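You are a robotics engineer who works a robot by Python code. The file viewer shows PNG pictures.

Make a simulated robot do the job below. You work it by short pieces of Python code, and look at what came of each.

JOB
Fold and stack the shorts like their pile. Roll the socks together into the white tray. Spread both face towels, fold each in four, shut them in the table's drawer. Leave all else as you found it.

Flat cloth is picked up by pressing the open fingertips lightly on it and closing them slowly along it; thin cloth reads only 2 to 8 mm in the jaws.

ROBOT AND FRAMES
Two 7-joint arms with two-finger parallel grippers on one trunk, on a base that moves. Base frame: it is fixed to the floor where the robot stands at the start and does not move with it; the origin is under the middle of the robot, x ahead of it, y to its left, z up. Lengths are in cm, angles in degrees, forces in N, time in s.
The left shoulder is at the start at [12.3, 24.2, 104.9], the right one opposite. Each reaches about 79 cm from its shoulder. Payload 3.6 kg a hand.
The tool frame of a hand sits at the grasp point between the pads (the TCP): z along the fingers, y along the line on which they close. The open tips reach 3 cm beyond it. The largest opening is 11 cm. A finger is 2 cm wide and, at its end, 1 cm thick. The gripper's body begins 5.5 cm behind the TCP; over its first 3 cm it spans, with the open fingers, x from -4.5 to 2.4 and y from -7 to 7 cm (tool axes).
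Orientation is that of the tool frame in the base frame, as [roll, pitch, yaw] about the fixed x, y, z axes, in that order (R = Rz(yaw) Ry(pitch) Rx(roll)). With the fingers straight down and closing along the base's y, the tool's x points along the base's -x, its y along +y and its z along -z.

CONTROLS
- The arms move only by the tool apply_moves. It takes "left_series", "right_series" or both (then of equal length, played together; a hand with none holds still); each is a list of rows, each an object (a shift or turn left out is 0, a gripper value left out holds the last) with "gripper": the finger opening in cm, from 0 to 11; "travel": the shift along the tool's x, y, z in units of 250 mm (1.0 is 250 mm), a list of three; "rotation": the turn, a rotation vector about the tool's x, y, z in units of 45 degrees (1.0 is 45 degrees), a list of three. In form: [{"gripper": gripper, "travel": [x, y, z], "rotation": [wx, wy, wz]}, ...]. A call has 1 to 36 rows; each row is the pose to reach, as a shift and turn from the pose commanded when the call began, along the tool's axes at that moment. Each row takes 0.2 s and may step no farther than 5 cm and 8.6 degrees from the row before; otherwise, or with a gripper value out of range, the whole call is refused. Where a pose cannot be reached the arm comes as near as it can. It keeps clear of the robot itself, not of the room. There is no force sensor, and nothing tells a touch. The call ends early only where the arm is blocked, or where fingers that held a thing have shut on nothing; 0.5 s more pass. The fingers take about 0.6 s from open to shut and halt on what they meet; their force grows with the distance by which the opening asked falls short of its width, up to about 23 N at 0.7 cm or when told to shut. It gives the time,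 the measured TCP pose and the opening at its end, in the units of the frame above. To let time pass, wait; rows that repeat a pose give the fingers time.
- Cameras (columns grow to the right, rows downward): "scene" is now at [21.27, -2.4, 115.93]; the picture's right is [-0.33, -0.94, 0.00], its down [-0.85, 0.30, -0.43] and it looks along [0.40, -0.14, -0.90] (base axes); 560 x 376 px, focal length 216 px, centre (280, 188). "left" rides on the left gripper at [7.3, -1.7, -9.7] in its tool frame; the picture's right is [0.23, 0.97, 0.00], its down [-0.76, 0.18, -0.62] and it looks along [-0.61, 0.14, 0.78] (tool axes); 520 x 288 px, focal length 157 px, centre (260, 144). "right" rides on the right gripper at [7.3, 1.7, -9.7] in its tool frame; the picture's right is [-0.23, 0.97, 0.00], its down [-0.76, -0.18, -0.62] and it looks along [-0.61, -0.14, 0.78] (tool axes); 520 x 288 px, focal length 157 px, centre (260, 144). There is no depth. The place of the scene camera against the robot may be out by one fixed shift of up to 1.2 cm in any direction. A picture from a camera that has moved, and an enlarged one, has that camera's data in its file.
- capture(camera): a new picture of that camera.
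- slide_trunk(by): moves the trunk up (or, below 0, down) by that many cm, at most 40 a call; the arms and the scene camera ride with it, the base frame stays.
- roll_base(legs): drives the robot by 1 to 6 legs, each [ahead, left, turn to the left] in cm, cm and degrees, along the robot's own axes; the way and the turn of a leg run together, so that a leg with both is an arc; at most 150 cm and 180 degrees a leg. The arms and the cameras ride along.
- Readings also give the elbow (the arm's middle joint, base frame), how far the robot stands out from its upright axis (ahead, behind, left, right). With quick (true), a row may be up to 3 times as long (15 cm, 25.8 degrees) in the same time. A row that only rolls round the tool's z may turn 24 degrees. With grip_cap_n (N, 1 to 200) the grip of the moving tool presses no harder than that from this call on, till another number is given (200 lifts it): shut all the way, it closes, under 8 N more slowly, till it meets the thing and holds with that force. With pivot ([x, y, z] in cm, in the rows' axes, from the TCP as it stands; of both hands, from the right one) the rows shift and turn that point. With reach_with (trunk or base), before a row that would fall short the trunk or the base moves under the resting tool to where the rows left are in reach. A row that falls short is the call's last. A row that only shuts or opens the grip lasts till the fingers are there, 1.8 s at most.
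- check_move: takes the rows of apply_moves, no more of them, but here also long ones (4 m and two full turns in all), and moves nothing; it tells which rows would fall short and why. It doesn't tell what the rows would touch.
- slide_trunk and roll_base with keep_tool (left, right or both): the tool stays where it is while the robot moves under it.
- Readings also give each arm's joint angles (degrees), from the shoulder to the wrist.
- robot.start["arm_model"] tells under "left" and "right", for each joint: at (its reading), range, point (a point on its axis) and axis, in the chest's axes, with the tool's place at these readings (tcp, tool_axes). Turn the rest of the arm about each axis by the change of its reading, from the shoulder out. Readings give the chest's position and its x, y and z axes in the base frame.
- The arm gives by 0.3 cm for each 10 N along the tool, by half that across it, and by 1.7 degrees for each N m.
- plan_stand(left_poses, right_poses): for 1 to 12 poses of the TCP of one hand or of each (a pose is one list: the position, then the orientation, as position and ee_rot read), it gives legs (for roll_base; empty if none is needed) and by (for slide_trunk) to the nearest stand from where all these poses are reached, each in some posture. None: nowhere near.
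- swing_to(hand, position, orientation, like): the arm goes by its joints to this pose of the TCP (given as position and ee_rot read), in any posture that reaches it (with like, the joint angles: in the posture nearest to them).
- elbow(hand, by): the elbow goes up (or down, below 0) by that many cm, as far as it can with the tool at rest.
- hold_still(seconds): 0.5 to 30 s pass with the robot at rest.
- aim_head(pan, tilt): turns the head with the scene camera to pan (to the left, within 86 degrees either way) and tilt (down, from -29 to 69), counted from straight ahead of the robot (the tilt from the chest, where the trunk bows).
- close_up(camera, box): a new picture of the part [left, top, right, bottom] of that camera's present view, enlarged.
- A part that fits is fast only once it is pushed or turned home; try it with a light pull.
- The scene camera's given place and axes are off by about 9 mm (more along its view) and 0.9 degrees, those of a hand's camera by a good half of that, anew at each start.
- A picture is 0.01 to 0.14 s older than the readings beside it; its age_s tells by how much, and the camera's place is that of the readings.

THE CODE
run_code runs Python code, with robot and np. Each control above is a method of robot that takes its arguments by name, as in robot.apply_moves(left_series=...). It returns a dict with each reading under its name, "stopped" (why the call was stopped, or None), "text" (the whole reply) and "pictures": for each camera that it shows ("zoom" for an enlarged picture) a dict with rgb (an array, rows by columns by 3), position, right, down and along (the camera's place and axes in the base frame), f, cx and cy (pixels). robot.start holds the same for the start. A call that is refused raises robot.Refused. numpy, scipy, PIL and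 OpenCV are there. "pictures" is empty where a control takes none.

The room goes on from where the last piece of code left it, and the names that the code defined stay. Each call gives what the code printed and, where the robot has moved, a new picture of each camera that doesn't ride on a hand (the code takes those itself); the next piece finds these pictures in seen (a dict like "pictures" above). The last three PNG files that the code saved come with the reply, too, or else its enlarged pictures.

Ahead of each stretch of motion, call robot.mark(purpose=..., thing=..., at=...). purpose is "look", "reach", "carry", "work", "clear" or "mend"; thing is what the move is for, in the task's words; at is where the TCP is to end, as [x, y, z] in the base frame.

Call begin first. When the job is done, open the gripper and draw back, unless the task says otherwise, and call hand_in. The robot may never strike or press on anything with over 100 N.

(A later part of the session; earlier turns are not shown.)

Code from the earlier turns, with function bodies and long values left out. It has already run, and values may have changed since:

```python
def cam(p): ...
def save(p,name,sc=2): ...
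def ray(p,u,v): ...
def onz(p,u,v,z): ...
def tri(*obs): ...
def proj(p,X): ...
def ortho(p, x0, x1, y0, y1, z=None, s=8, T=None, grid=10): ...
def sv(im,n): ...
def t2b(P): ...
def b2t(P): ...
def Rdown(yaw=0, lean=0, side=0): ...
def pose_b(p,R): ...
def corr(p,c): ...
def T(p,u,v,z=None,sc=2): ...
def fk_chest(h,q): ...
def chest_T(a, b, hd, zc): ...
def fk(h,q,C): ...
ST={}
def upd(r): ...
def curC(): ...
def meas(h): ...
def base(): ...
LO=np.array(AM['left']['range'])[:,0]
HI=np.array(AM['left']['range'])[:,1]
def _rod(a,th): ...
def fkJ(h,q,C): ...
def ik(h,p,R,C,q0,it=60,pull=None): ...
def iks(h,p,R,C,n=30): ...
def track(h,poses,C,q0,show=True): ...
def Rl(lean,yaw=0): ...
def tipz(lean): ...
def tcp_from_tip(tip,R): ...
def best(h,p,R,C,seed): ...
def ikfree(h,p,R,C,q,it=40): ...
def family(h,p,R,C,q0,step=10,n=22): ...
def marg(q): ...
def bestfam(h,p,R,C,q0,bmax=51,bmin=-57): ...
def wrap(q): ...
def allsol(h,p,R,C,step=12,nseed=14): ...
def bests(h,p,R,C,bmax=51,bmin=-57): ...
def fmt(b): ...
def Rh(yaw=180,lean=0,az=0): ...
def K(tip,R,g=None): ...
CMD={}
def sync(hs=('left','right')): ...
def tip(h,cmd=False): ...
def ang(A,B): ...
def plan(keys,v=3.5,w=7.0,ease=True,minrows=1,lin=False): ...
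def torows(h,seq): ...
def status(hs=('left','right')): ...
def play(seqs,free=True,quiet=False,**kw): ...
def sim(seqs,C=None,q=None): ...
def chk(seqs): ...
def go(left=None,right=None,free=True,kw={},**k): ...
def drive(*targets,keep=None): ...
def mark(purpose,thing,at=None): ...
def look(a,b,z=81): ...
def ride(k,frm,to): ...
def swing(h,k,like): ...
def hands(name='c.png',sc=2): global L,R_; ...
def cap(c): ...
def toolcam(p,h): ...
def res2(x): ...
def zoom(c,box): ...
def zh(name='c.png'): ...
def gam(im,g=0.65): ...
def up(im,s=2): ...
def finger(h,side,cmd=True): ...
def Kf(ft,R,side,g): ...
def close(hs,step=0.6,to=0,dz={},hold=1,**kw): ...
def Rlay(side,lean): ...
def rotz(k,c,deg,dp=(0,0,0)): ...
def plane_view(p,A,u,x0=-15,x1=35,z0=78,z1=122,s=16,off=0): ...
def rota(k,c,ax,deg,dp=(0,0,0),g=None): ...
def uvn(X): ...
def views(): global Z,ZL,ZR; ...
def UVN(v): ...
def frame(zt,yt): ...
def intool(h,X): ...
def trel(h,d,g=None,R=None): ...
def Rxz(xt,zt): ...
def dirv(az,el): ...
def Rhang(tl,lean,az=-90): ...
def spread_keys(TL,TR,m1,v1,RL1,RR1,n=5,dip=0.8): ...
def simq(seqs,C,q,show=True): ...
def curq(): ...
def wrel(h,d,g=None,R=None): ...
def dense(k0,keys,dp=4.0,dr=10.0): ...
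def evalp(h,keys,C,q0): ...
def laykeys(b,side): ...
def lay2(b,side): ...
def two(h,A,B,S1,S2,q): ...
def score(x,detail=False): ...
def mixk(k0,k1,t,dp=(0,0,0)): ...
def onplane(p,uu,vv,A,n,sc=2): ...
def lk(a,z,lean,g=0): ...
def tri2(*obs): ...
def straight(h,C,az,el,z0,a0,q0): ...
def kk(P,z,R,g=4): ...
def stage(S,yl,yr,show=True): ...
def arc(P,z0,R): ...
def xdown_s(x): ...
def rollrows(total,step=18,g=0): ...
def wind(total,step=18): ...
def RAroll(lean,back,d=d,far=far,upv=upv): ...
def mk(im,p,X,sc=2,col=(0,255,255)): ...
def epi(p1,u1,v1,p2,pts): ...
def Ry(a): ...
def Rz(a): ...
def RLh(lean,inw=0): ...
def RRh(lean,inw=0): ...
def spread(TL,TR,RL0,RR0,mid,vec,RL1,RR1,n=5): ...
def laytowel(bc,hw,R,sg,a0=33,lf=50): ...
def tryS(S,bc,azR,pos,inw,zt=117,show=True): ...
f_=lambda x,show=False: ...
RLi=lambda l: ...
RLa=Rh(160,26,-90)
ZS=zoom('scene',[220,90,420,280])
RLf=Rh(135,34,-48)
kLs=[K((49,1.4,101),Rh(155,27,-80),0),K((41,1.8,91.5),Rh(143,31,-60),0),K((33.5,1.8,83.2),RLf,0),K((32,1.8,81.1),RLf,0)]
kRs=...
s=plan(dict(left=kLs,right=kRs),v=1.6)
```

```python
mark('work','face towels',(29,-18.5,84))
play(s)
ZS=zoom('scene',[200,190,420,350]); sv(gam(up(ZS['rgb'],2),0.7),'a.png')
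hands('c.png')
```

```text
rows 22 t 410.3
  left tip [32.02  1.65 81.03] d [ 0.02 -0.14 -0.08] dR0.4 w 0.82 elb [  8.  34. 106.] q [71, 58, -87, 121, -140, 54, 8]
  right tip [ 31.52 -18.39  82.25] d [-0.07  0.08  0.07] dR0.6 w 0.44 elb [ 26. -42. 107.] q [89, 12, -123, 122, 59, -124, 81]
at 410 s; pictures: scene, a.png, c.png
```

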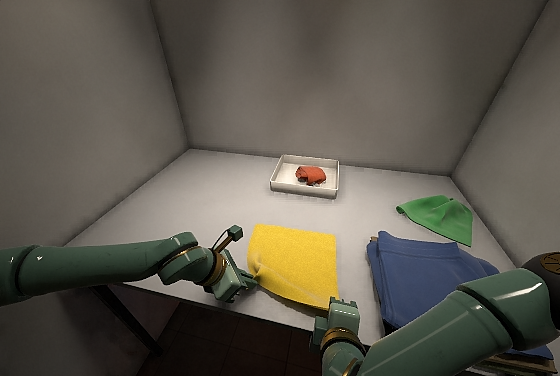

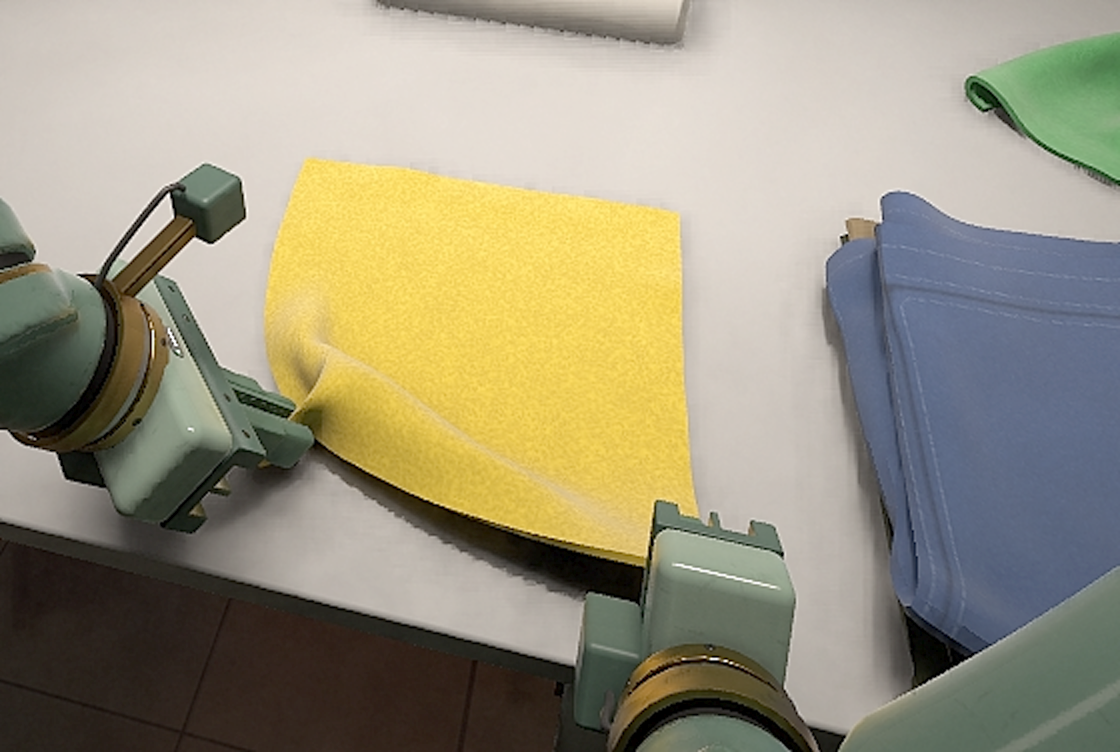

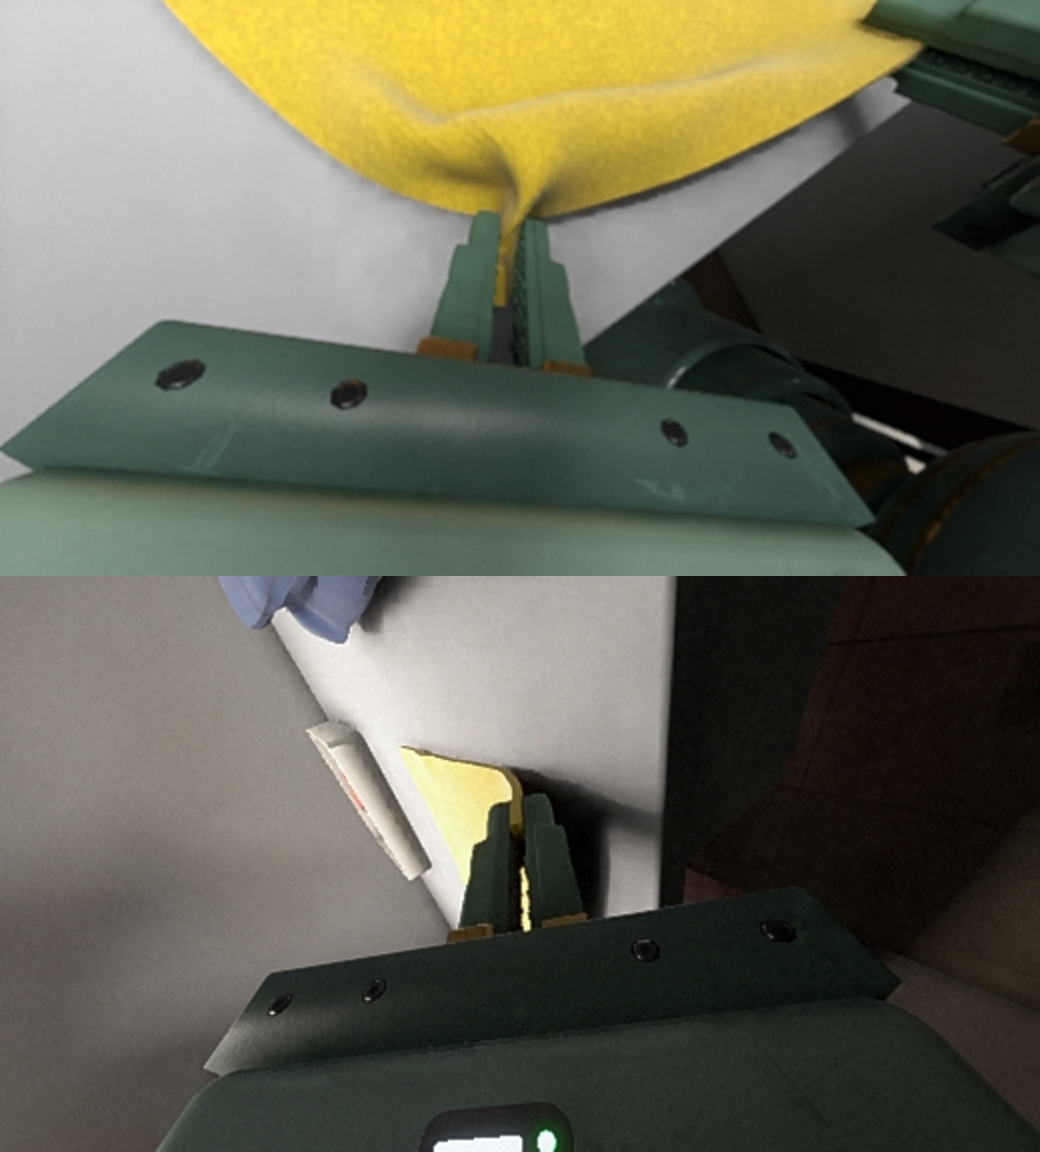

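```python
mark('clear','face towels',(24,-18,93))
s=plan(dict(left=[K((32,1.8,81.0),RLf,5)],right=[K((31.6,-18.5,82.3),RRh(54),1.9)]),minrows=2); play(s,free=False)
s=plan(dict(left=[K((30.3,3.6,84.5),RLf,5),K((30,4,90),Rh(135,25,-48),5)],right=[K((27.8,-18.5,83.2),RRh(52),1.9),K((26,-18.5,90),RRh(35),1.9)]),v=1.8); sim(s)
play(s)
ZS=zoom('scene',[200,190,420,350]); sv(gam(up(ZS['rgb'],2),0.8),'a.png')
p=cap('scene'); sv(ortho(p,22,62,-28,12,z=80.7,s=18,T=t2b,grid=5),'b.png')
```

```text
rows 4 t 411.6
  left tip [32.03  1.82 81.02] d [0.02 0.02 0.01] dR0.4 w 5.0 elb [  8.  34. 106.] q [71, 58, -87, 121, -140, 54, 8]
  right tip [ 31.57 -18.52  82.29] d [-0.03  0.   -0.01] dR0.4 w 1.87 elb [ 26. -42. 107.] q [88, 11, -122, 122, 61, -126, 82]
   left 0 [31.  3. 84.] [  71.   59.  -87.  122. -140.   54.    8.] err0.0 elb [  8.  35. 106.]
   left 1 [30.  4. 85.] [  72.   62.  -87.  124. -138.   55.    7.] err0.0 elb [  7.  36. 107.]
   left 2 [29.  5. 86.] [  73.   64.  -87.  127. -137.   56.    6.] err0.0 elb [  6.  36. 108.]
   left 4 [29.  5. 89.] [  78.   64.  -86.  128. -133.   63.    4.] err0.0 elb [  7.  36. 109.]
   left 5 [29.  5. 90.] [  81.   63.  -86.  129. -132.   67.    2.] err0.0 elb [  7.  36. 110.]
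   left 6 [29.  5. 91.] [  83.   63.  -85.  129. -130.   71.    1.] err0.0 elb [  8.  36. 110.]
   left 8 [29.  5. 93.] [  87.   62.  -85.  129. -128.   76.   -0.] err0.0 elb [  9.  36. 111.]
   left max elbow b 36 min 35, minz 106 maxerr 0.0 minmarg 15
   right 0 [ 28. -18.  84.] [  88.   11. -122.  123.   61. -127.   82.] err0.0 elb [ 26. -42. 107.]
   right 1 [ 27. -18.  84.] [  87.   11. -122.  125.   64. -131.   85.] err0.0 elb [ 25. -42. 106.]
   right 2 [ 26. -18.  85.] [  86.   11. -121.  127.   68. -136.   88.] err0.0 elb [ 25. -42. 106.]
   right 4 [ 25. -18.  86.] [  88.   12. -116.  130.   74. -134.   86.] err0.0 elb [ 26. -42. 107.]
   right 5 [ 25. -18.  88.] [  90.   13. -113.  132.   79. -132.   83.] err0.0 elb [ 26. -43. 109.]
   right 6 [ 24. -18.  90.] [  93.   15. -109.  134.   85. -129.   80.] err0.0 elb [ 26. -43. 110.]
   right 8 [ 24. -18.  92.] [  96.   16. -103.  135.   93. -127.   76.] err0.0 elb [ 26. -44. 112.]
   right max elbow b -42 min -44, minz 106 maxerr 0.0 minmarg 9
rows 9 t 412.7
  left tip [30.26  3.69 85.15] d [ 0.01 -0.04 -5.06] dR8.1 w 5.0 elb [  6.  36. 109.] q [75, 65, -86, 128, -136, 59, 5]
  right tip [ 28.12 -18.55  82.94] d [ 1.46 -0.02 -7.69] dR17.5 w 1.87 elb [ 25. -41. 107.] q [87, 10, -122, 127, 69, -136, 90]
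at 413 s; pictures: scene, a.png, b.png
```

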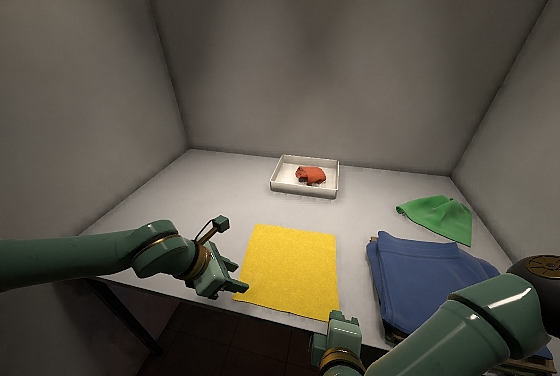

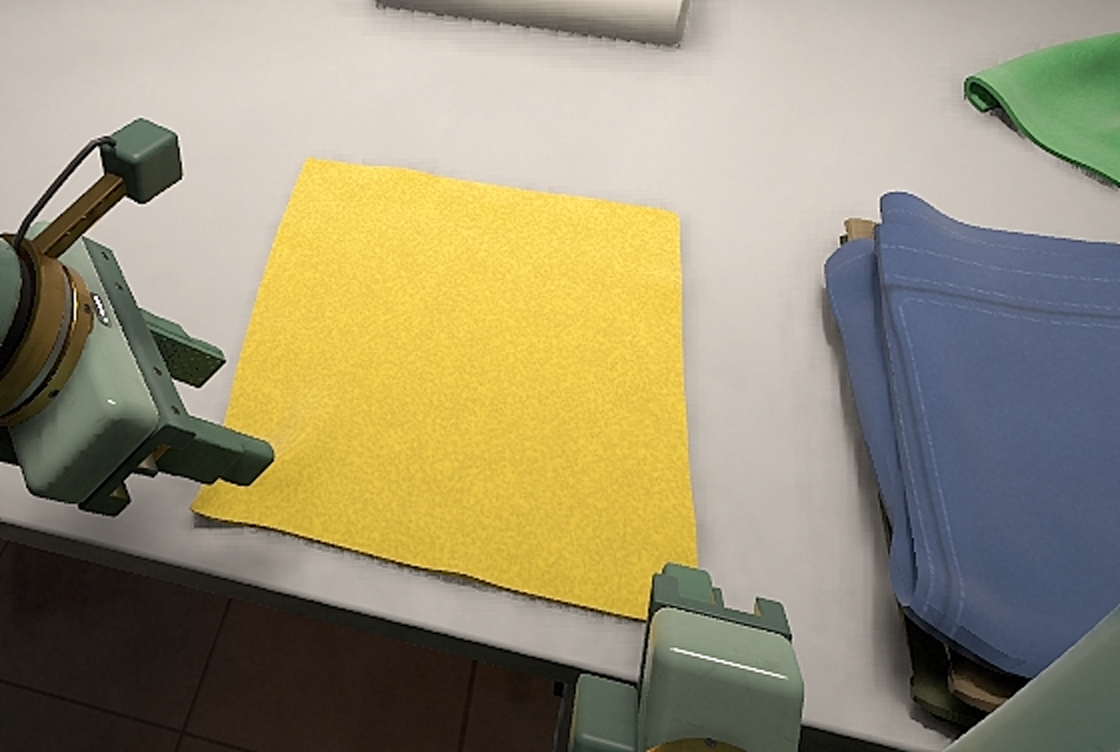

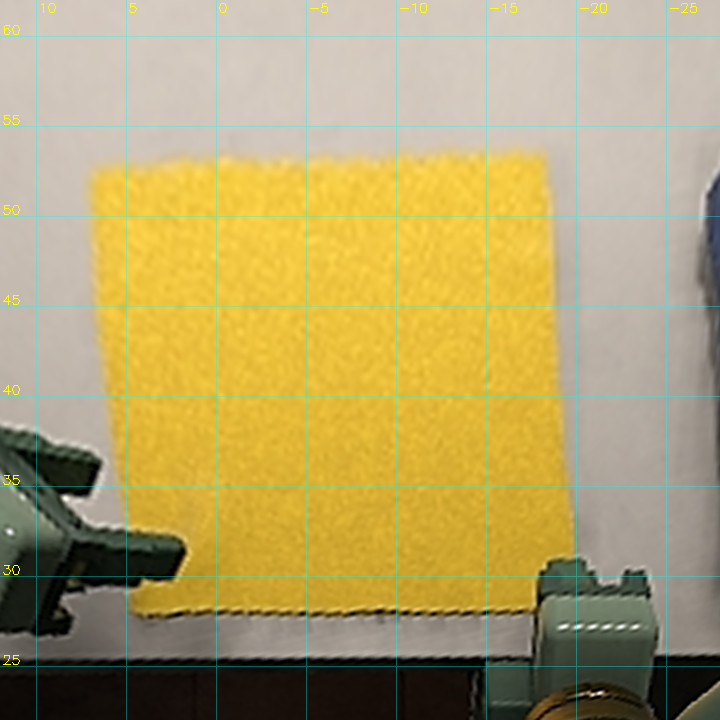

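```python
sync()
status()
p=cap('scene'); save(p,'s.png',2)
hands('h.png')
```

```text
  left tip [30.26  3.69 85.15] d [0. 0. 0.] dR0.0 w 5.0 elb [  6.  36. 109.] q [75, 65, -86, 128, -136, 59, 5]
  right tip [ 28.12 -18.55  82.94] d [0. 0. 0.] dR0.0 w 1.87 elb [ 25. -41. 107.] q [87, 10, -122, 127, 69, -136, 90]
at 413 s; pictures: s.png, h.png
```

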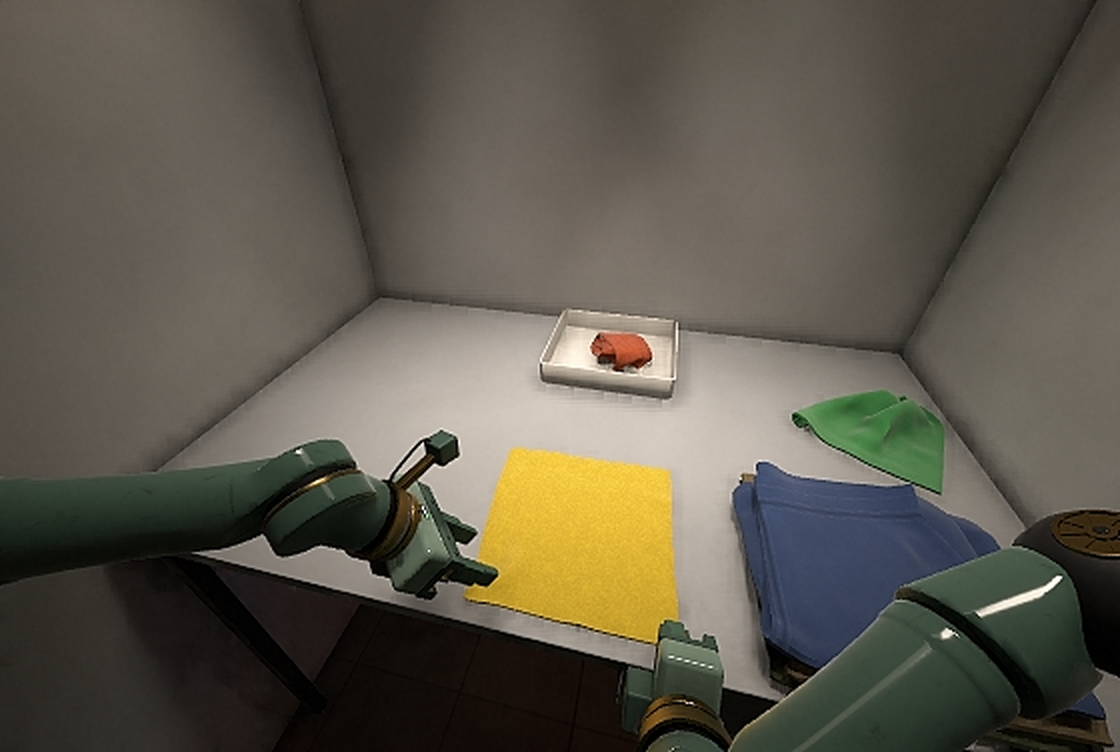

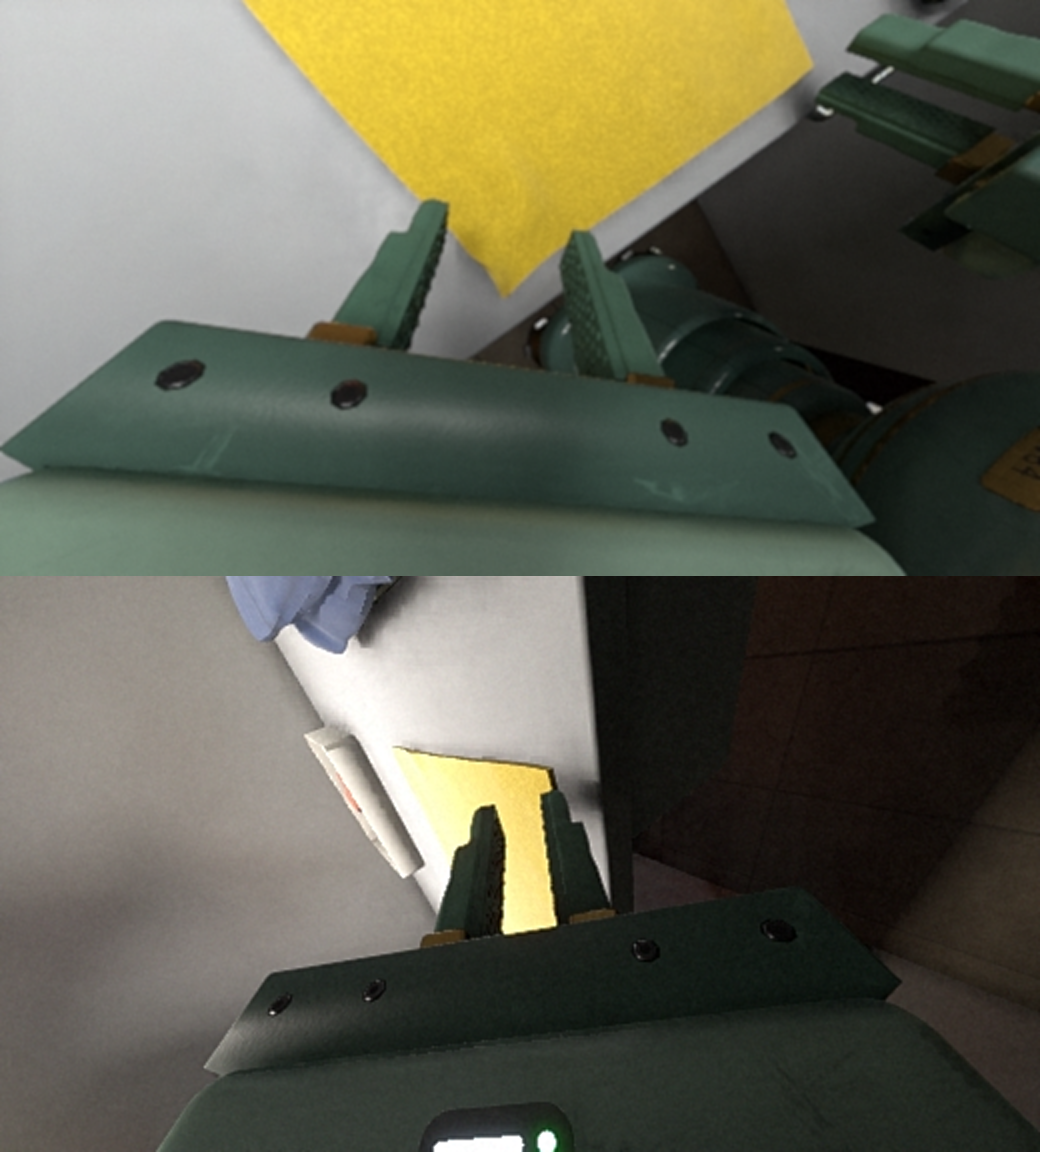

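```python
z=zoom('scene',[385,180,485,255]); save(z,'z.png',2)
print(z['rgb'].shape)
```

```text
(376, 560, 3)
at 413 s; pictures: z.png
```

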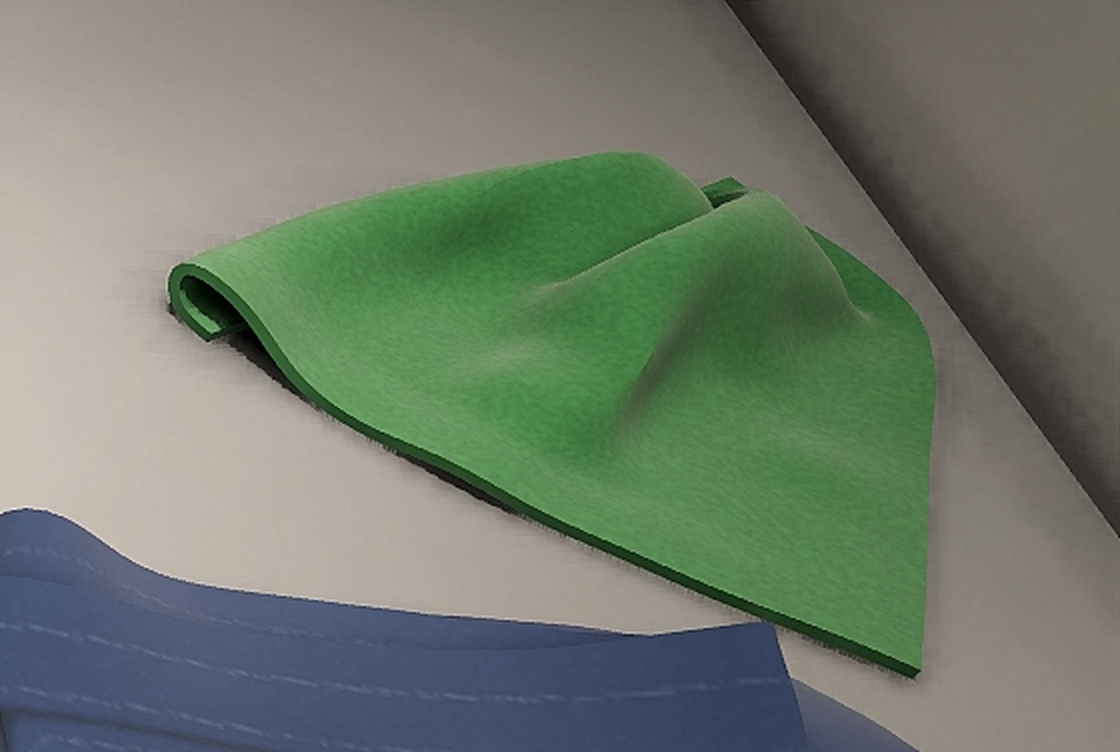

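```python
for nm,(u,v) in dict(G0=(920,672),e1=(700,582),e2=(400,440),f1=(926,520),f2=(934,360),G1=(208,336)).items():
    print(nm,T(z,u,v,z=80.6).round(1))
print('shorts corner',T(z,770,625,z=85).round(1),T(z,30,510,z=86).round(1))
print(curC(), base())
Pg=np.array([61.6,-55.3])
qL=ST['left_joint angles']; qR=ST['right_joint angles']
res=[]
for zc in (115.6,):
  for a in (-5,0,5,10):
    for b in (-25,-20,-15,-10,-5):
        for hd in (-50,-40,-30,-20,-10,0,10):
            C=chest_T(a,b,hd,zc)
            for h,q0 in (('left',qL),('right',qR)):
                k=kk(Pg,80.5,Rh(193,22,13),5)
                sh=fk(h,q0,C)[2][0]
                if np.linalg.norm(k[0]-sh)>82: continue
                e=evalp(h,[kk(Pg+[-8,8],97,Rh(193,22,13)),k],C,q0)
                if e['err']<0.3 and e['marg']>3: res.append((h,a,b,hd,round(e['marg']),round(e['bmin']),round(e['zmin']),e['q'].round(0).tolist()))
for r in res:
    if r[5]>-60: print(r)
```

```text
G0 [ 58.1 -56.9  80.6]
e1 [ 60.4 -52.   80.6]
e2 [ 64.8 -44.8  80.6]
f1 [ 64.8 -59.8  80.6]
f2 [ 73.1 -63.4  80.6]
G1 [ 68.7 -39.7  80.6]
shorts corner [ 54.4 -49.8  85. ] [ 53.2 -30.5  86. ]
(array([ -7.75, -15.6 , 115.5 ]), array([[ 0.98, -0.05,  0.18],
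       [ 0.05,  1.  ,  0.01],
       [-0.18,  0.  ,  0.98]])) [-14.2  -16.23   2.9 ]
('left', -5, -25, -50, 3, -30, 106, [80.0, 26.0, -78.0, 55.0, -160.0, 100.0, 63.0])
('left', -5, -25, -40, 4, -34, 107, [84.0, -1.0, -76.0, 21.0, -157.0, 89.0, 53.0])
('left', -5, -20, -50, 4, -32, 107, [83.0, 10.0, -76.0, 28.0, -158.0, 92.0, 57.0])
at 413 s; pictures: none, as the robot has not moved
```

```python
print(LO,HI)
Pg=np.array([61.3,-55.9])
res=[]
for zc in (115.6,108):
  for a in (-10,-5,0,5,10):
    for b in (-25,-15,-5,5):
        for hd in (-40,-25,-10,5,20):
            C=chest_T(a,b,hd,zc)
            for h,q0 in (('right',qR),):
              for ln in (22,):
                k=kk(Pg,80.5,Rh(197,ln,17),5)
                sh=fk(h,q0,C)[2][0]
                if np.linalg.norm(k[0]-sh)>80: continue
                e=evalp(h,[kk(Pg+[-8,8],97,Rh(197,ln,17)),k],C,q0)
                o=e['o'][-1]
                if o[1]<0.3: res.append((h,zc,a,b,hd,round(e['err'],1),round(e['marg']),round(e['bmin']),o[2].round(0).tolist(),e['q'].round(0).tolist()))
res.sort(key=lambda r:-r[8][1])
for r in res[:25]: print(r)
```

```text
[ -66.  -23. -147.    2. -164. -164. -172.] [170. 147. 147. 144. 164. 164. 172.]
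('right', 108, 10, -5, 20, np.float64(12.6), 2, -55, [29.0, -49.0, 89.0], [168.0, 136.0, -114.0, 101.0, 106.0, -124.0, -166.0])
('right', 108, 5, -5, 20, np.float64(11.2), 3, -55, [27.0, -51.0, 92.0], [167.0, 126.0, -123.0, 92.0, 103.0, -111.0, -169.0])
('right', 108, 0, -5, -10, np.float64(0.2), 1, -58, [25.0, -53.0, 96.0], [71.0, 40.0, -32.0, 62.0, 90.0, -102.0, -170.0])
('right', 108, 0, -5, 5, np.float64(3.9), 1, -59, [25.0, -56.0, 100.0], [51.0, 71.0, -29.0, 77.0, 105.0, -87.0, -171.0])
('right', 108, 10, -15, 20, np.float64(12.1), 2, -64, [28.0, -57.0, 87.0], [168.0, 140.0, -123.0, 120.0, 105.0, -126.0, -147.0])
('right', 108, 5, -5, 5, np.float64(5.0), 1, -59, [24.0, -58.0, 101.0], [20.0, 79.0, -5.0, 89.0, 106.0, -81.0, -169.0])
('right', 108, 5, -5, -10, np.float64(0.9), 1, -60, [25.0, -59.0, 105.0], [97.0, 61.0, -89.0, 78.0, 111.0, -71.0, -171.0])
('right', 108, 10, -5, -25, np.float64(0.0), 1, -59, [25.0, -59.0, 105.0], [100.0, 42.0, -93.0, 74.0, 112.0, -71.0, -171.0])
('right', 108, 10, -5, 5, np.float64(6.2), 2, -59, [25.0, -59.0, 105.0], [136.0, 99.0, -128.0, 100.0, 108.0, -72.0, -170.0])
('right', 115.6, 5, -15, -25, np.float64(0.0), 1, -61, [25.0, -60.0, 108.0], [85.0, 21.0, -90.0, 54.0, 103.0, -65.0, -171.0])
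('right', 108, -10, -15, 5, np.float64(0.0), 1, -63, [25.0, -60.0, 107.0], [108.0, 56.0, -108.0, 62.0, 119.0, -64.0, -171.0])
('right', 108, 0, -15, -25, np.float64(0.0), 2, -64, [25.0, -60.0, 106.0], [104.0, 17.0, -104.0, 53.0, 119.0, -66.0, -170.0])
('right', 108, 5, -15, 20, np.float64(10.5), 2, -64, [26.0, -60.0, 91.0], [168.0, 129.0, -131.0, 111.0, 100.0, -112.0, -150.0])
('right', 115.6, -5, -15, 5, np.float64(0.0), 1, -64, [26.0, -61.0, 109.0], [82.0, 57.0, -89.0, 64.0, 106.0, -60.0, -170.0])
('right', 108, -10, -15, 20, np.float64(4.2), 1, -63, [25.0, -61.0, 107.0], [116.0, 83.0, -115.0, 75.0, 115.0, -64.0, -171.0])
('right', 108, -5, -25, -25, np.float64(0.0), 3, -71, [25.0, -61.0, 106.0], [103.0, -3.0, -107.0, 33.0, 124.0, -67.0, -169.0])
('right', 108, -5, -15, -10, np.float64(0.0), 1, -62, [26.0, -61.0, 109.0], [111.0, 35.0, -116.0, 60.0, 124.0, -59.0, -171.0])
('right', 108, 10, -5, -10, np.float64(3.7), 2, -62, [26.0, -61.0, 108.0], [113.0, 69.0, -113.0, 91.0, 112.0, -62.0, -170.0])
('right', 115.6, -5, -15, 20, np.float64(3.7), 1, -65, [27.0, -62.0, 112.0], [64.0, 83.0, -77.0, 77.0, 107.0, -53.0, -171.0])
('right', 115.6, 0, -25, -25, np.float64(0.0), 2, -68, [26.0, -62.0, 110.0], [91.0, 1.0, -108.0, 39.0, 116.0, -58.0, -170.0])
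('right', 115.6, 0, -15, -10, np.float64(0.0), 1, -62, [27.0, -62.0, 111.0], [93.0, 38.0, -107.0, 61.0, 112.0, -54.0, -171.0])
('right', 115.6, 10, -15, 20, np.float64(7.4), 1, -66, [25.0, -62.0, 100.0], [148.0, 129.0, -138.0, 111.0, 88.0, -85.0, -159.0])
('right', 108, 10, -15, -40, np.float64(0.0), 4, -65, [26.0, -62.0, 109.0], [110.0, 8.0, -114.0, 65.0, 122.0, -58.0, -168.0])
('right', 115.6, -10, -25, 5, np.float64(0.0), 1, -65, [28.0, -63.0, 114.0], [102.0, 37.0, -129.0, 55.0, 128.0, -44.0, -170.0])
('right', 115.6, -5, -25, -10, np.float64(0.0), 2, -66, [28.0, -63.0, 113.0], [100.0, 18.0, -127.0, 50.0, 129.0, -47.0, -170.0])
at 413 s; pictures: none, as the robot has not moved
```

```python
res=[]
for zc in (115.6,):
  for a in (0,5,10):
    for b in (-25,-20,-15,-10):
        for hd in (-50,-40,-30,-20):
            C=chest_T(a,b,hd,zc)
            for yaw,ln in ((190,10),(190,20),(180,20),(180,28)):
                R=Rh(yaw,ln,yaw-180)
                k=kk(Pg,80.5,R,5)
                sh=fk('left',qL,C)[2][0]
                if np.linalg.norm(k[0]-sh)>80: continue
                e=evalp('left',[kk(Pg+[-8,8],97,R),k],C,qL)
                o=e['o'][-1]
                if o[1]<0.3: res.append((a,b,hd,yaw,ln,round(e['err'],1),round(e['marg']),o[2].round(0).tolist(),e['q'].round(0).tolist()))
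res.sort(key=lambda r:-r[6])
for r in res[:60]: print(r)
print(ST['stands out'])
```

```text
(0, -25, -40, 190, 10, np.float64(0.0), 16, [45.0, -31.0, 107.0], [84.0, 6.0, -79.0, 37.0, -147.0, 97.0, 53.0])
(0, -20, -50, 190, 10, np.float64(0.0), 16, [47.0, -30.0, 107.0], [83.0, 15.0, -78.0, 40.0, -146.0, 98.0, 56.0])
(0, -25, -50, 190, 10, np.float64(0.0), 14, [51.0, -29.0, 106.0], [81.0, 29.0, -78.0, 62.0, -148.0, 101.0, 62.0])
(5, -20, -40, 190, 10, np.float64(0.0), 14, [46.0, -31.0, 107.0], [84.0, -7.0, -78.0, 24.0, -148.0, 96.0, 53.0])
(5, -15, -50, 190, 10, np.float64(0.0), 14, [47.0, -30.0, 107.0], [84.0, 2.0, -76.0, 26.0, -148.0, 97.0, 56.0])
(5, -25, -50, 190, 10, np.float64(0.0), 13, [56.0, -28.0, 105.0], [79.0, 30.0, -79.0, 74.0, -151.0, 106.0, 70.0])
(5, -25, -40, 190, 10, np.float64(0.0), 13, [52.0, -28.0, 106.0], [81.0, 11.0, -80.0, 56.0, -151.0, 103.0, 62.0])
(5, -20, -50, 190, 10, np.float64(0.0), 13, [53.0, -28.0, 106.0], [81.0, 19.0, -78.0, 57.0, -150.0, 104.0, 65.0])
(10, -15, -50, 190, 10, np.float64(0.0), 11, [54.0, -28.0, 106.0], [82.0, 7.0, -78.0, 46.0, -153.0, 104.0, 66.0])
(10, -25, -30, 190, 10, np.float64(0.0), 10, [51.0, -29.0, 106.0], [81.0, -7.0, -81.0, 46.0, -154.0, 103.0, 61.0])
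(10, -20, -50, 190, 10, np.float64(0.0), 10, [58.0, -28.0, 105.0], [79.0, 19.0, -78.0, 67.0, -154.0, 108.0, 72.0])
(10, -20, -40, 190, 10, np.float64(0.0), 10, [53.0, -28.0, 106.0], [82.0, -0.0, -79.0, 46.0, -153.0, 104.0, 64.0])
(10, -25, -50, 190, 10, np.float64(0.0), 9, [61.0, -28.0, 105.0], [77.0, 29.0, -79.0, 83.0, -155.0, 111.0, 76.0])
(10, -25, -40, 190, 10, np.float64(0.0), 9, [57.0, -28.0, 105.0], [80.0, 12.0, -80.0, 67.0, -155.0, 108.0, 70.0])
(0, -20, -40, 180, 20, np.float64(0.0), 8, [40.0, -31.0, 107.0], [84.0, -9.0, -77.0, 17.0, -153.0, 85.0, 46.0])
(0, -15, -50, 180, 20, np.float64(0.0), 8, [42.0, -30.0, 107.0], [84.0, 1.0, -76.0, 22.0, -154.0, 88.0, 49.0])
(5, -25, -30, 190, 10, np.float64(0.0), 7, [43.0, -32.0, 108.0], [84.0, -16.0, -78.0, 19.0, -148.0, 94.0, 49.0])
(0, -25, -40, 180, 20, np.float64(0.0), 6, [47.0, -28.0, 106.0], [81.0, 12.0, -81.0, 54.0, -157.0, 97.0, 55.0])
(0, -20, -50, 180, 20, np.float64(0.0), 6, [48.0, -28.0, 106.0], [81.0, 20.0, -79.0, 55.0, -157.0, 98.0, 58.0])
(0, -25, -50, 180, 20, np.float64(0.0), 5, [51.0, -27.0, 105.0], [79.0, 31.0, -80.0, 72.0, -158.0, 101.0, 62.0])
(10, -15, -40, 180, 28, np.float64(0.0), 5, [47.0, -28.0, 107.0], [83.0, -15.0, -90.0, 31.0, -159.0, 93.0, 65.0])
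(0, -25, -40, 190, 20, np.float64(0.0), 4, [46.0, -30.0, 106.0], [81.0, 8.0, -80.0, 47.0, -160.0, 100.0, 61.0])
(0, -20, -50, 190, 20, np.float64(0.0), 4, [47.0, -29.0, 106.0], [81.0, 16.0, -78.0, 49.0, -159.0, 101.0, 63.0])
(5, -25, -30, 180, 20, np.float64(0.0), 4, [46.0, -28.0, 106.0], [81.0, -6.0, -82.0, 44.0, -160.0, 96.0, 54.0])
(5, -20, -40, 180, 20, np.float64(0.0), 4, [48.0, -28.0, 106.0], [81.0, 1.0, -81.0, 45.0, -159.0, 98.0, 57.0])
(5, -15, -50, 180, 20, np.float64(0.0), 4, [49.0, -28.0, 106.0], [82.0, 8.0, -79.0, 45.0, -159.0, 98.0, 59.0])
(0, -25, -50, 190, 20, np.float64(0.0), 3, [51.0, -29.0, 105.0], [79.0, 28.0, -79.0, 68.0, -161.0, 105.0, 67.0])
(0, -25, -30, 180, 20, np.float64(0.2), 3, [36.0, -33.0, 108.0], [84.0, -20.0, -76.0, 8.0, -152.0, 80.0, 41.0])
(5, -20, -50, 180, 20, np.float64(0.0), 3, [54.0, -27.0, 105.0], [80.0, 21.0, -81.0, 66.0, -161.0, 104.0, 64.0])
(10, -20, -40, 180, 28, np.float64(0.0), 3, [53.0, -28.0, 106.0], [84.0, 1.0, -94.0, 60.0, -161.0, 102.0, 73.0])
(10, -15, -40, 180, 20, np.float64(0.0), 3, [46.0, -29.0, 107.0], [82.0, -17.0, -78.0, 22.0, -160.0, 92.0, 55.0])
(10, -10, -50, 180, 20, np.float64(0.0), 3, [45.0, -29.0, 108.0], [84.0, -12.0, -76.0, 16.0, -158.0, 90.0, 56.0])
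(5, -25, -50, 180, 20, np.float64(0.0), 2, [56.0, -27.0, 105.0], [78.0, 31.0, -81.0, 82.0, -162.0, 107.0, 67.0])
(5, -25, -50, 180, 28, np.float64(0.0), 2, [56.0, -28.0, 107.0], [84.0, 30.0, -94.0, 85.0, -162.0, 104.0, 78.0])
(5, -25, -40, 180, 20, np.float64(0.0), 2, [52.0, -27.0, 105.0], [80.0, 13.0, -82.0, 66.0, -162.0, 103.0, 62.0])
(5, -25, -30, 190, 20, np.float64(0.0), 2, [45.0, -30.0, 106.0], [81.0, -11.0, -80.0, 35.0, -162.0, 98.0, 59.0])
(5, -20, -40, 190, 20, np.float64(0.0), 2, [46.0, -30.0, 106.0], [82.0, -4.0, -79.0, 36.0, -161.0, 99.0, 62.0])
(5, -15, -50, 190, 20, np.float64(0.0), 2, [47.0, -29.0, 106.0], [82.0, 3.0, -77.0, 36.0, -161.0, 100.0, 64.0])
(10, -25, -50, 180, 28, np.float64(0.0), 2, [61.0, -30.0, 108.0], [87.0, 27.0, -99.0, 91.0, -162.0, 108.0, 86.0])
(10, -25, -40, 180, 28, np.float64(0.0), 2, [57.0, -28.0, 107.0], [85.0, 12.0, -97.0, 78.0, -162.0, 106.0, 79.0])
(10, -25, -30, 180, 28, np.float64(0.0), 2, [52.0, -28.0, 106.0], [83.0, -5.0, -95.0, 61.0, -162.0, 101.0, 71.0])
(10, -20, -40, 180, 20, np.float64(0.0), 2, [53.0, -27.0, 105.0], [80.0, 2.0, -83.0, 57.0, -162.0, 104.0, 64.0])
(10, -20, -30, 180, 28, np.float64(0.0), 2, [46.0, -28.0, 106.0], [82.0, -19.0, -91.0, 35.0, -161.0, 93.0, 63.0])
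(0, -25, -50, 180, 28, np.float64(0.0), 1, [51.0, -28.0, 106.0], [82.0, 31.0, -88.0, 76.0, -163.0, 100.0, 71.0])
(0, -25, -40, 180, 28, np.float64(0.0), 1, [47.0, -28.0, 106.0], [82.0, 13.0, -87.0, 59.0, -162.0, 96.0, 64.0])
(0, -25, -30, 180, 28, np.float64(0.0), 1, [40.0, -30.0, 106.0], [82.0, -10.0, -84.0, 32.0, -161.0, 86.0, 54.0])
(0, -20, -50, 180, 28, np.float64(0.0), 1, [49.0, -28.0, 106.0], [82.0, 20.0, -86.0, 60.0, -162.0, 97.0, 66.0])
(0, -20, -40, 180, 28, np.float64(0.0), 1, [42.0, -29.0, 106.0], [82.0, -3.0, -83.0, 34.0, -161.0, 89.0, 57.0])
(0, -15, -50, 180, 28, np.float64(0.0), 1, [43.0, -29.0, 106.0], [82.0, 5.0, -82.0, 35.0, -161.0, 90.0, 59.0])
(5, -25, -50, 190, 20, np.float64(0.0), 1, [56.0, -29.0, 105.0], [79.0, 28.0, -82.0, 78.0, -162.0, 110.0, 74.0])
(5, -25, -40, 190, 20, np.float64(0.0), 1, [51.0, -29.0, 105.0], [80.0, 10.0, -82.0, 61.0, -163.0, 107.0, 68.0])
(5, -25, -40, 180, 28, np.float64(0.0), 1, [52.0, -28.0, 106.0], [84.0, 13.0, -93.0, 70.0, -162.0, 101.0, 72.0])
(5, -25, -30, 180, 28, np.float64(0.0), 1, [47.0, -28.0, 106.0], [82.0, -5.0, -90.0, 50.0, -163.0, 96.0, 63.0])
(5, -20, -50, 190, 20, np.float64(0.0), 1, [53.0, -29.0, 105.0], [80.0, 18.0, -80.0, 61.0, -163.0, 108.0, 70.0])
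(5, -20, -50, 180, 28, np.float64(0.0), 1, [54.0, -28.0, 106.0], [83.0, 20.0, -90.0, 70.0, -163.0, 103.0, 73.0])
(5, -20, -40, 180, 28, np.float64(0.0), 1, [48.0, -28.0, 106.0], [83.0, 1.0, -89.0, 50.0, -162.0, 97.0, 66.0])
(5, -15, -50, 180, 28, np.float64(0.0), 1, [49.0, -28.0, 106.0], [83.0, 8.0, -87.0, 50.0, -162.0, 98.0, 67.0])
(10, -25, -50, 190, 20, np.float64(0.0), 1, [60.0, -29.0, 105.0], [80.0, 27.0, -86.0, 85.0, -163.0, 114.0, 82.0])
(10, -25, -50, 180, 20, np.float64(0.0), 1, [61.0, -28.0, 105.0], [79.0, 29.0, -86.0, 89.0, -162.0, 110.0, 75.0])
(10, -25, -40, 190, 20, np.float64(0.0), 1, [56.0, -29.0, 105.0], [81.0, 10.0, -86.0, 70.0, -163.0, 111.0, 75.0])
[49.0, 32.0, 58.0, 34.0]
at 413 s; pictures: none, as the robot has not moved
```

```python
res=[]
for zc in (115.6,):
  for a in (-5,0,5,10):
    for b in (-20,-15,-10,-5,0):
        for hd in (-25,-15,-5,5,15):
            C=chest_T(a,b,hd,zc)
            for yaw,ln in ((22,15),):
                R=Rh(yaw,ln,yaw)
                k=kk(Pg,80.5,R,5)
                sh=fk('right',qR,C)[2][0]
                if np.linalg.norm(k[0]-sh)>80: continue
                e=evalp('right',[kk(Pg+[-8,8],97,R),k],C,qR)
                o=e['o'][-1]
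                if o[1]<0.3: res.append((a,b,hd,yaw,ln,float(round(e['err'],1)),round(e['marg']),round(e['bmin']),o[2].round(0).tolist(),e['q'].round(0).tolist()))
res.sort(key=lambda r:-r[7])
for r in res[:30]: print(r)
f=fk('right',qR,curC()); print(np.round(f[2],1), f[0])
```

```text
(0, 0, 15, 22, 15, 3.0, 1, -52, [32.0, -47.0, 113.0], [94.0, 76.0, -117.0, 47.0, 142.0, -63.0, -29.0])
(5, 0, 15, 22, 15, 6.1, 5, -52, [31.0, -50.0, 114.0], [113.0, 87.0, -133.0, 65.0, 131.0, -60.0, -23.0])
(10, 0, 15, 22, 15, 7.5, 5, -52, [29.0, -52.0, 110.0], [135.0, 103.0, -140.0, 77.0, 114.0, -71.0, -13.0])
(0, 0, 5, 22, 15, 0.0, 2, -54, [31.0, -46.0, 111.0], [90.0, 57.0, -109.0, 36.0, 141.0, -69.0, -28.0])
(5, 0, 5, 22, 15, 1.7, 1, -54, [30.0, -51.0, 113.0], [95.0, 71.0, -113.0, 59.0, 130.0, -62.0, -20.0])
(10, 0, -25, 22, 15, 0.0, 14, -54, [32.0, -44.0, 108.0], [87.0, 17.0, -91.0, 18.0, 125.0, -79.0, -28.0])
(5, 0, -5, 22, 15, 0.0, 6, -55, [30.0, -49.0, 111.0], [91.0, 52.0, -105.0, 46.0, 130.0, -68.0, -20.0])
(10, 0, 5, 22, 15, 4.5, 3, -55, [30.0, -53.0, 114.0], [102.0, 81.0, -120.0, 74.0, 123.0, -59.0, -16.0])
(-5, -5, 15, 22, 15, 1.7, 2, -56, [30.0, -49.0, 112.0], [90.0, 67.0, -110.0, 42.0, 139.0, -66.0, -23.0])
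(10, 0, -15, 22, 15, 0.0, 9, -56, [29.0, -51.0, 110.0], [90.0, 45.0, -100.0, 51.0, 123.0, -70.0, -15.0])
(10, 0, -5, 22, 15, 0.0, 2, -56, [30.0, -53.0, 113.0], [95.0, 64.0, -111.0, 65.0, 124.0, -62.0, -14.0])
(-5, -5, 5, 22, 15, 0.0, 7, -57, [31.0, -45.0, 109.0], [86.0, 41.0, -99.0, 15.0, 139.0, -76.0, -27.0])
(0, -5, 15, 22, 15, 2.7, 2, -57, [30.0, -53.0, 114.0], [98.0, 79.0, -117.0, 63.0, 128.0, -60.0, -15.0])
(5, -5, 15, 22, 15, 5.5, 5, -57, [30.0, -56.0, 114.0], [114.0, 90.0, -130.0, 77.0, 119.0, -59.0, -9.0])
(10, -5, 15, 22, 15, 6.9, 4, -57, [28.0, -57.0, 110.0], [134.0, 105.0, -138.0, 89.0, 107.0, -71.0, -1.0])
(0, -5, -5, 22, 15, 0.0, 10, -58, [29.0, -50.0, 110.0], [88.0, 41.0, -97.0, 36.0, 126.0, -72.0, -16.0])
(0, -5, 5, 22, 15, 0.0, 4, -58, [29.0, -53.0, 112.0], [93.0, 62.0, -108.0, 54.0, 128.0, -64.0, -13.0])
(5, -5, -15, 22, 15, 0.0, 13, -59, [29.0, -52.0, 109.0], [88.0, 34.0, -94.0, 42.0, 119.0, -73.0, -11.0])
(5, -5, 5, 22, 15, 1.5, 2, -59, [30.0, -56.0, 113.0], [96.0, 73.0, -111.0, 71.0, 120.0, -60.0, -7.0])
(10, -5, -25, 22, 15, 0.0, 14, -59, [28.0, -53.0, 109.0], [87.0, 26.0, -91.0, 45.0, 115.0, -75.0, -9.0])
(-5, -10, 15, 22, 15, 0.4, 1, -60, [29.0, -55.0, 113.0], [95.0, 69.0, -112.0, 57.0, 128.0, -61.0, -10.0])
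(5, -5, -5, 22, 15, 0.0, 7, -60, [29.0, -55.0, 111.0], [91.0, 55.0, -103.0, 61.0, 120.0, -66.0, -7.0])
(10, -5, -15, 22, 15, 0.0, 10, -60, [28.0, -57.0, 110.0], [89.0, 47.0, -98.0, 64.0, 115.0, -68.0, -3.0])
(10, -5, 5, 22, 15, 2.5, 1, -60, [30.0, -58.0, 114.0], [101.0, 82.0, -117.0, 85.0, 114.0, -58.0, -2.0])
(-5, -10, 5, 22, 15, 0.0, 8, -61, [29.0, -54.0, 110.0], [89.0, 50.0, -100.0, 43.0, 125.0, -68.0, -10.0])
(0, -10, -15, 22, 15, 0.0, 9, -61, [30.0, -47.0, 108.0], [87.0, 13.0, -86.0, 11.0, 119.0, -78.0, -20.0])
(5, -10, -25, 22, 15, 0.0, 16, -61, [29.0, -50.0, 108.0], [86.0, 10.0, -86.0, 25.0, 113.0, -78.0, -12.0])
(10, -5, -5, 22, 15, 0.0, 3, -61, [29.0, -58.0, 113.0], [94.0, 65.0, -107.0, 77.0, 115.0, -62.0, -1.0])
(0, -10, -5, 22, 15, 0.0, 11, -62, [28.0, -56.0, 110.0], [88.0, 44.0, -96.0, 51.0, 117.0, -70.0, -3.0])
(0, -10, 5, 22, 15, 0.0, 5, -62, [29.0, -58.0, 112.0], [92.0, 63.0, -106.0, 65.0, 118.0, -63.0, -1.0])
[[ -5.  -32.8 115.2]
 [ -4.7 -39.6 115.2]
 [  4.4 -40.8 113.1]
 [ 25.5 -41.  106.7]
 [ 22.2 -33.  102.4]
 [ 10.6 -18.4  96.4]
 [ 15.  -18.4  93. ]] [ 25.68 -18.56  84.79]
at 413 s; pictures: none, as the robot has not moved
```

```python
S1=(3,-3,-3); S2=(3,-9,40)
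def loc(k,S=None):   # key given in the robot's frame of stand S -> table frame
    return ride(k,(0,0,0),S2 if S is None else S)
def show(h,keys,C,q0,tag=''):
    q=q0
    for i,k in enumerate(keys):
        e=evalp(h,[k],C,q); q=e['q']
        print('  ',tag,h,i,'err%.1f marg%.0f'%(e['err'],e['marg']),'elb',e['o'][-1][2].round(0),'b[%.0f,%.0f]'%(e['bmin'],e['bmax']),q.round(0))
    return q
C1=chest_T(*S1,115.6); C2=chest_T(*S2,115.6)
Rp=Rh(17,22,17)
q=show('right',[kk(Pg+[-10,10],96,Rp),kk(Pg,80.6,Rp),kk(Pg+[3,8],100,Rh(25,20,25)),kk((58,-25),118,Rh(45,20,45))],C1,qR,'pick')
qh=show('right',[loc(kk((56,-6),118,Rh(60,18,60)))],C2,q,'hang')
q=show('right',[loc(kk((64,-10),105,Rh(60,14,60))),loc(kk((66,-10),101,Rh(55,16,55))),loc(kk((58,-10),91.5,Rh(50,20,50))),loc(kk((49,-10),81.5,Rh(45,22,45)))],C2,qh,'lay')
print('left, unflipped, camera up / inside')
def RLi(lean,inw=0): return Ry(lean)@Rh(90,inw,-90)
show('left',[loc(kk((54,8),101,Rxz([0,0,1],dirv(-70,0)))),loc(kk((57,-2),101,Rxz([0,0,1],dirv(-70,0)))),loc(kk((64,10),105,RLi(22,20))),loc(kk((66,10),101,RLi(30,10))),loc(kk((58,10),91.5,RLi(42,10))),loc(kk((49,10),81.5,RLi(52,10)))],C2,qL,'unfl')
print('left, flipped')
k0=loc(kk((54,8),101,Rxz([0,0,-1],dirv(-70,0))))
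qf,e,_=ik('left',k0[0],k0[1],C2,[80,50,-80,100,100,-60,90],it=120); print(qf.round(0),e)
show('left',[k0,loc(kk((57,-2),101,Rxz([0,0,-1],dirv(-70,0)))),loc(kk((64,10),105,RLh(22))),loc(kk((66,10),101,RLh(30))),loc(kk((58,10),91.5,RLh(42))),loc(kk((49,10),81.5,RLh(52)))],C2,qf,'flip');
```

```text
pick right 0 err0.0 marg4 elb [ 16. -58. 117.] b[-58,-36] [ 116.   80. -106.  110.  112.  -80.   32.]
   pick right 1 err0.0 marg38 elb [ 27. -54. 112.] b[-58,-54] [  91.   59. -106.   59.  124.  -55.  -12.]
   pick right 2 err0.0 marg34 elb [ 29. -52. 120.] b[-54,-52] [ 116.   55. -106.   67.  130.  -85.    7.]
   pick right 3 err0.0 marg14 elb [ 30. -46. 130.] b[-52,-46] [ 137.   40. -102.   83.  150. -102.   28.]
   hang right 0 err0.0 marg11 elb [ 50. -12. 131.] b[-20,-12] [ 134.   21.  -99.   73.  153. -102.   24.]
   lay right 0 err0.0 marg15 elb [ 52.  -9. 124.] b[-12,-9] [ 117.   18. -101.   59.  141.  -96.    9.]
   lay right 1 err0.0 marg26 elb [ 52.  -8. 121.] b[-8,-8] [ 113.   17. -102.   57.  135.  -89.    9.]
   lay right 2 err0.0 marg34 elb [ 55. -15. 119.] b[-15,-10] [ 110.   31. -110.   92.  112.  -65.   28.]
   lay right 3 err0.0 marg29 elb [ 56. -17. 115.] b[-17,-16] [ 102.   36. -118.  112.   79.  -55.   57.]
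left, unflipped, camera up / inside
   unfl left 0 err0.0 marg17 elb [ -9.  42. 100.] b[42,45] [ 50.  50. -50. 105. -49.  32. -86.]
   unfl left 1 err0.0 marg40 elb [ 0. 41. 99.] b[41,42] [ 61.  35. -62.  98. -56.  21. -75.]
   unfl left 2 err0.0 marg37 elb [  6.  42. 126.] b[42,45] [ 124.   29. -110.   82.  -89.   65.  -63.]
   unfl left 3 err0.0 marg29 elb [  8.  40. 126.] b[40,41] [ 124.   24. -118.   85. -103.   59.  -46.]
   unfl left 4 err0.0 marg10 elb [  7.  42. 123.] b[41,42] [ 119.   29. -128.  114. -154.   58.    3.]
   unfl left 5 err9.6 marg10 elb [  7.  42. 122.] b[42,43] [ 117.   28. -128.  126. -154.   69.    3.]
left, flipped
[ 101.   53. -117.  105.   40.   35.   21.] 0.0077493272605113185
   flip left 0 err0.0 marg30 elb [ -5.  46. 114.] b[46,46] [ 101.   53. -117.  105.   40.   35.   21.]
   flip left 1 err0.0 marg33 elb [  3.  45. 111.] b[45,46] [  93.   38. -107.   98.   53.   25.   14.]
   flip left 2 err0.0 marg2 elb [ 12.  31. 135.] b[31,45] [ 143.    5. -145.   77.  -64.   58.  120.]
   flip left 3 err0.0 marg1 elb [ 13.  32. 133.] b[32,32] [ 139.    5. -146.   82.  -77.   45.  139.]
   flip left 4 err6.4 marg1 elb [ 13.  34. 131.] b[33,34] [ 135.    8. -146.   98.  -97.   40.  157.]
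   flip left 5 err14.5 marg1 elb [ 13.  37. 125.] b[35,37] [ 124.   11. -146.  103. -106.   38.  157.]
at 413 s; pictures: none, as the robot has not moved
```

```python
kE=loc(kk((49,10),81.5,RLh(52)))
qe,e,_=ik('left',kE[0],kE[1],C2,[87,10,-122,127,69,-136,90],it=120); print(qe.round(0),e)
back=[kE,loc(kk((58,10),91.5,RLh(42))),loc(kk((66,10),101,RLh(30))),loc(kk((64,10),105,RLh(22))),loc(kk((57,-2),101,Rxz([0,0,-1],dirv(-60,0)))),loc(kk((52,6),101,Rxz([0,0,-1],dirv(-60,0)))),loc(kk((48,13),101,Rxz([0,0,-1],dirv(-55,0))))]
qf=show('left',back,C2,qe,'back')
print(ST['left_joint angles'])
```

```text
[  95.   22. -128.  123.   46. -104.   68.] 0.0010644301071659017
   back left 0 err0.0 marg19 elb [ 10.  41. 111.] b[41,41] [  95.   22. -128.  123.   46. -104.   68.]
   back left 1 err0.0 marg21 elb [  9.  42. 121.] b[42,42] [ 114.   25. -121.  112.   68.  -77.   36.]
   back left 2 err0.0 marg28 elb [ 11.  39. 125.] b[39,41] [ 121.   20. -113.   82.  105.  -74.   -3.]
   back left 3 err0.0 marg35 elb [ 11.  38. 127.] b[38,39] [ 125.   18. -111.   77.  122.  -85.   -8.]
   back left 4 err0.0 marg38 elb [ -1.  42. 100.] b[40,45] [ 63.  38. -69. 106.  44.  -5.  20.]
   back left 5 err0.0 marg25 elb [-10.  44. 103.] b[43,44] [ 60.  56. -70. 119.  44.   2.  19.]
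   back left 6 err0.0 marg15 elb [-18.  42. 105.] b[42,43] [ 40.  69. -52. 129.  44.   5.  16.]
[75.0, 64.6, -85.8, 128.2, -135.8, 58.7, 5.1]
at 413 s; pictures: none, as the robot has not moved
```

```python
kL=K((32,3,97),CMD['left'][1],5)
kR=K((38,-22,96),Rh(60,26,30),5)
s=plan(dict(left=[kL],right=[kR]),v=3.5,w=7)
sim(s); print(len(s['right'])); chk(s)
```

```text
left 0 [29.  5. 88.] [  76.   65.  -85.  128. -135.   59.    5.] err0.0 elb [  6.  36. 109.]
   left 1 [29.  5. 90.] [  78.   65.  -85.  129. -133.   61.    4.] err0.0 elb [  6.  36. 109.]
   left 2 [30.  5. 91.] [  80.   65.  -84.  129. -131.   63.    3.] err0.0 elb [  7.  36. 110.]
   left 4 [30.  5. 94.] [  84.   64.  -82.  130. -127.   67.    1.] err0.0 elb [  7.  36. 111.]
   left 5 [30.  4. 96.] [  86.   64.  -81.  130. -125.   70.    0.] err0.0 elb [  7.  36. 112.]
   left 6 [31.  4. 98.] [  88.   64.  -80.  130. -123.   72.   -1.] err0.0 elb [  8.  36. 112.]
   left 8 [ 31.   4. 100.] [  91.   63.  -79.  129. -121.   74.   -2.] err0.0 elb [  8.  36. 113.]
   left max elbow b 36 min 36, minz 109 maxerr 0.0 minmarg 14
   right 0 [ 26. -19.  86.] [  89.   11. -120.  127.   69. -132.   88.] err0.0 elb [ 26. -42. 108.]
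   right 1 [ 28. -19.  87.] [  92.   15. -117.  129.   69. -124.   83.] err0.0 elb [ 26. -44. 109.]
   right 2 [ 29. -20.  89.] [  95.   20. -112.  129.   70. -116.   78.] err0.0 elb [ 26. -46. 111.]
   right 4 [ 32. -21.  93.] [  99.   29. -103.  127.   77. -101.   67.] err0.0 elb [ 25. -51. 114.]
   right 5 [ 34. -21.  95.] [100.  32. -99. 125.  82. -96.  61.] err0.0 elb [ 24. -52. 115.]
   right 6 [ 35. -22.  96.] [101.  35. -95. 122.  88. -91.  56.] err0.0 elb [ 23. -54. 115.]
   right 8 [ 37. -23.  99.] [103.  37. -92. 116.  96. -87.  51.] err0.0 elb [ 23. -55. 116.]
   right max elbow b -42 min -55, minz 108 maxerr 0.0 minmarg 15
9
every row is in reach
at 413 s; pictures: scene
```

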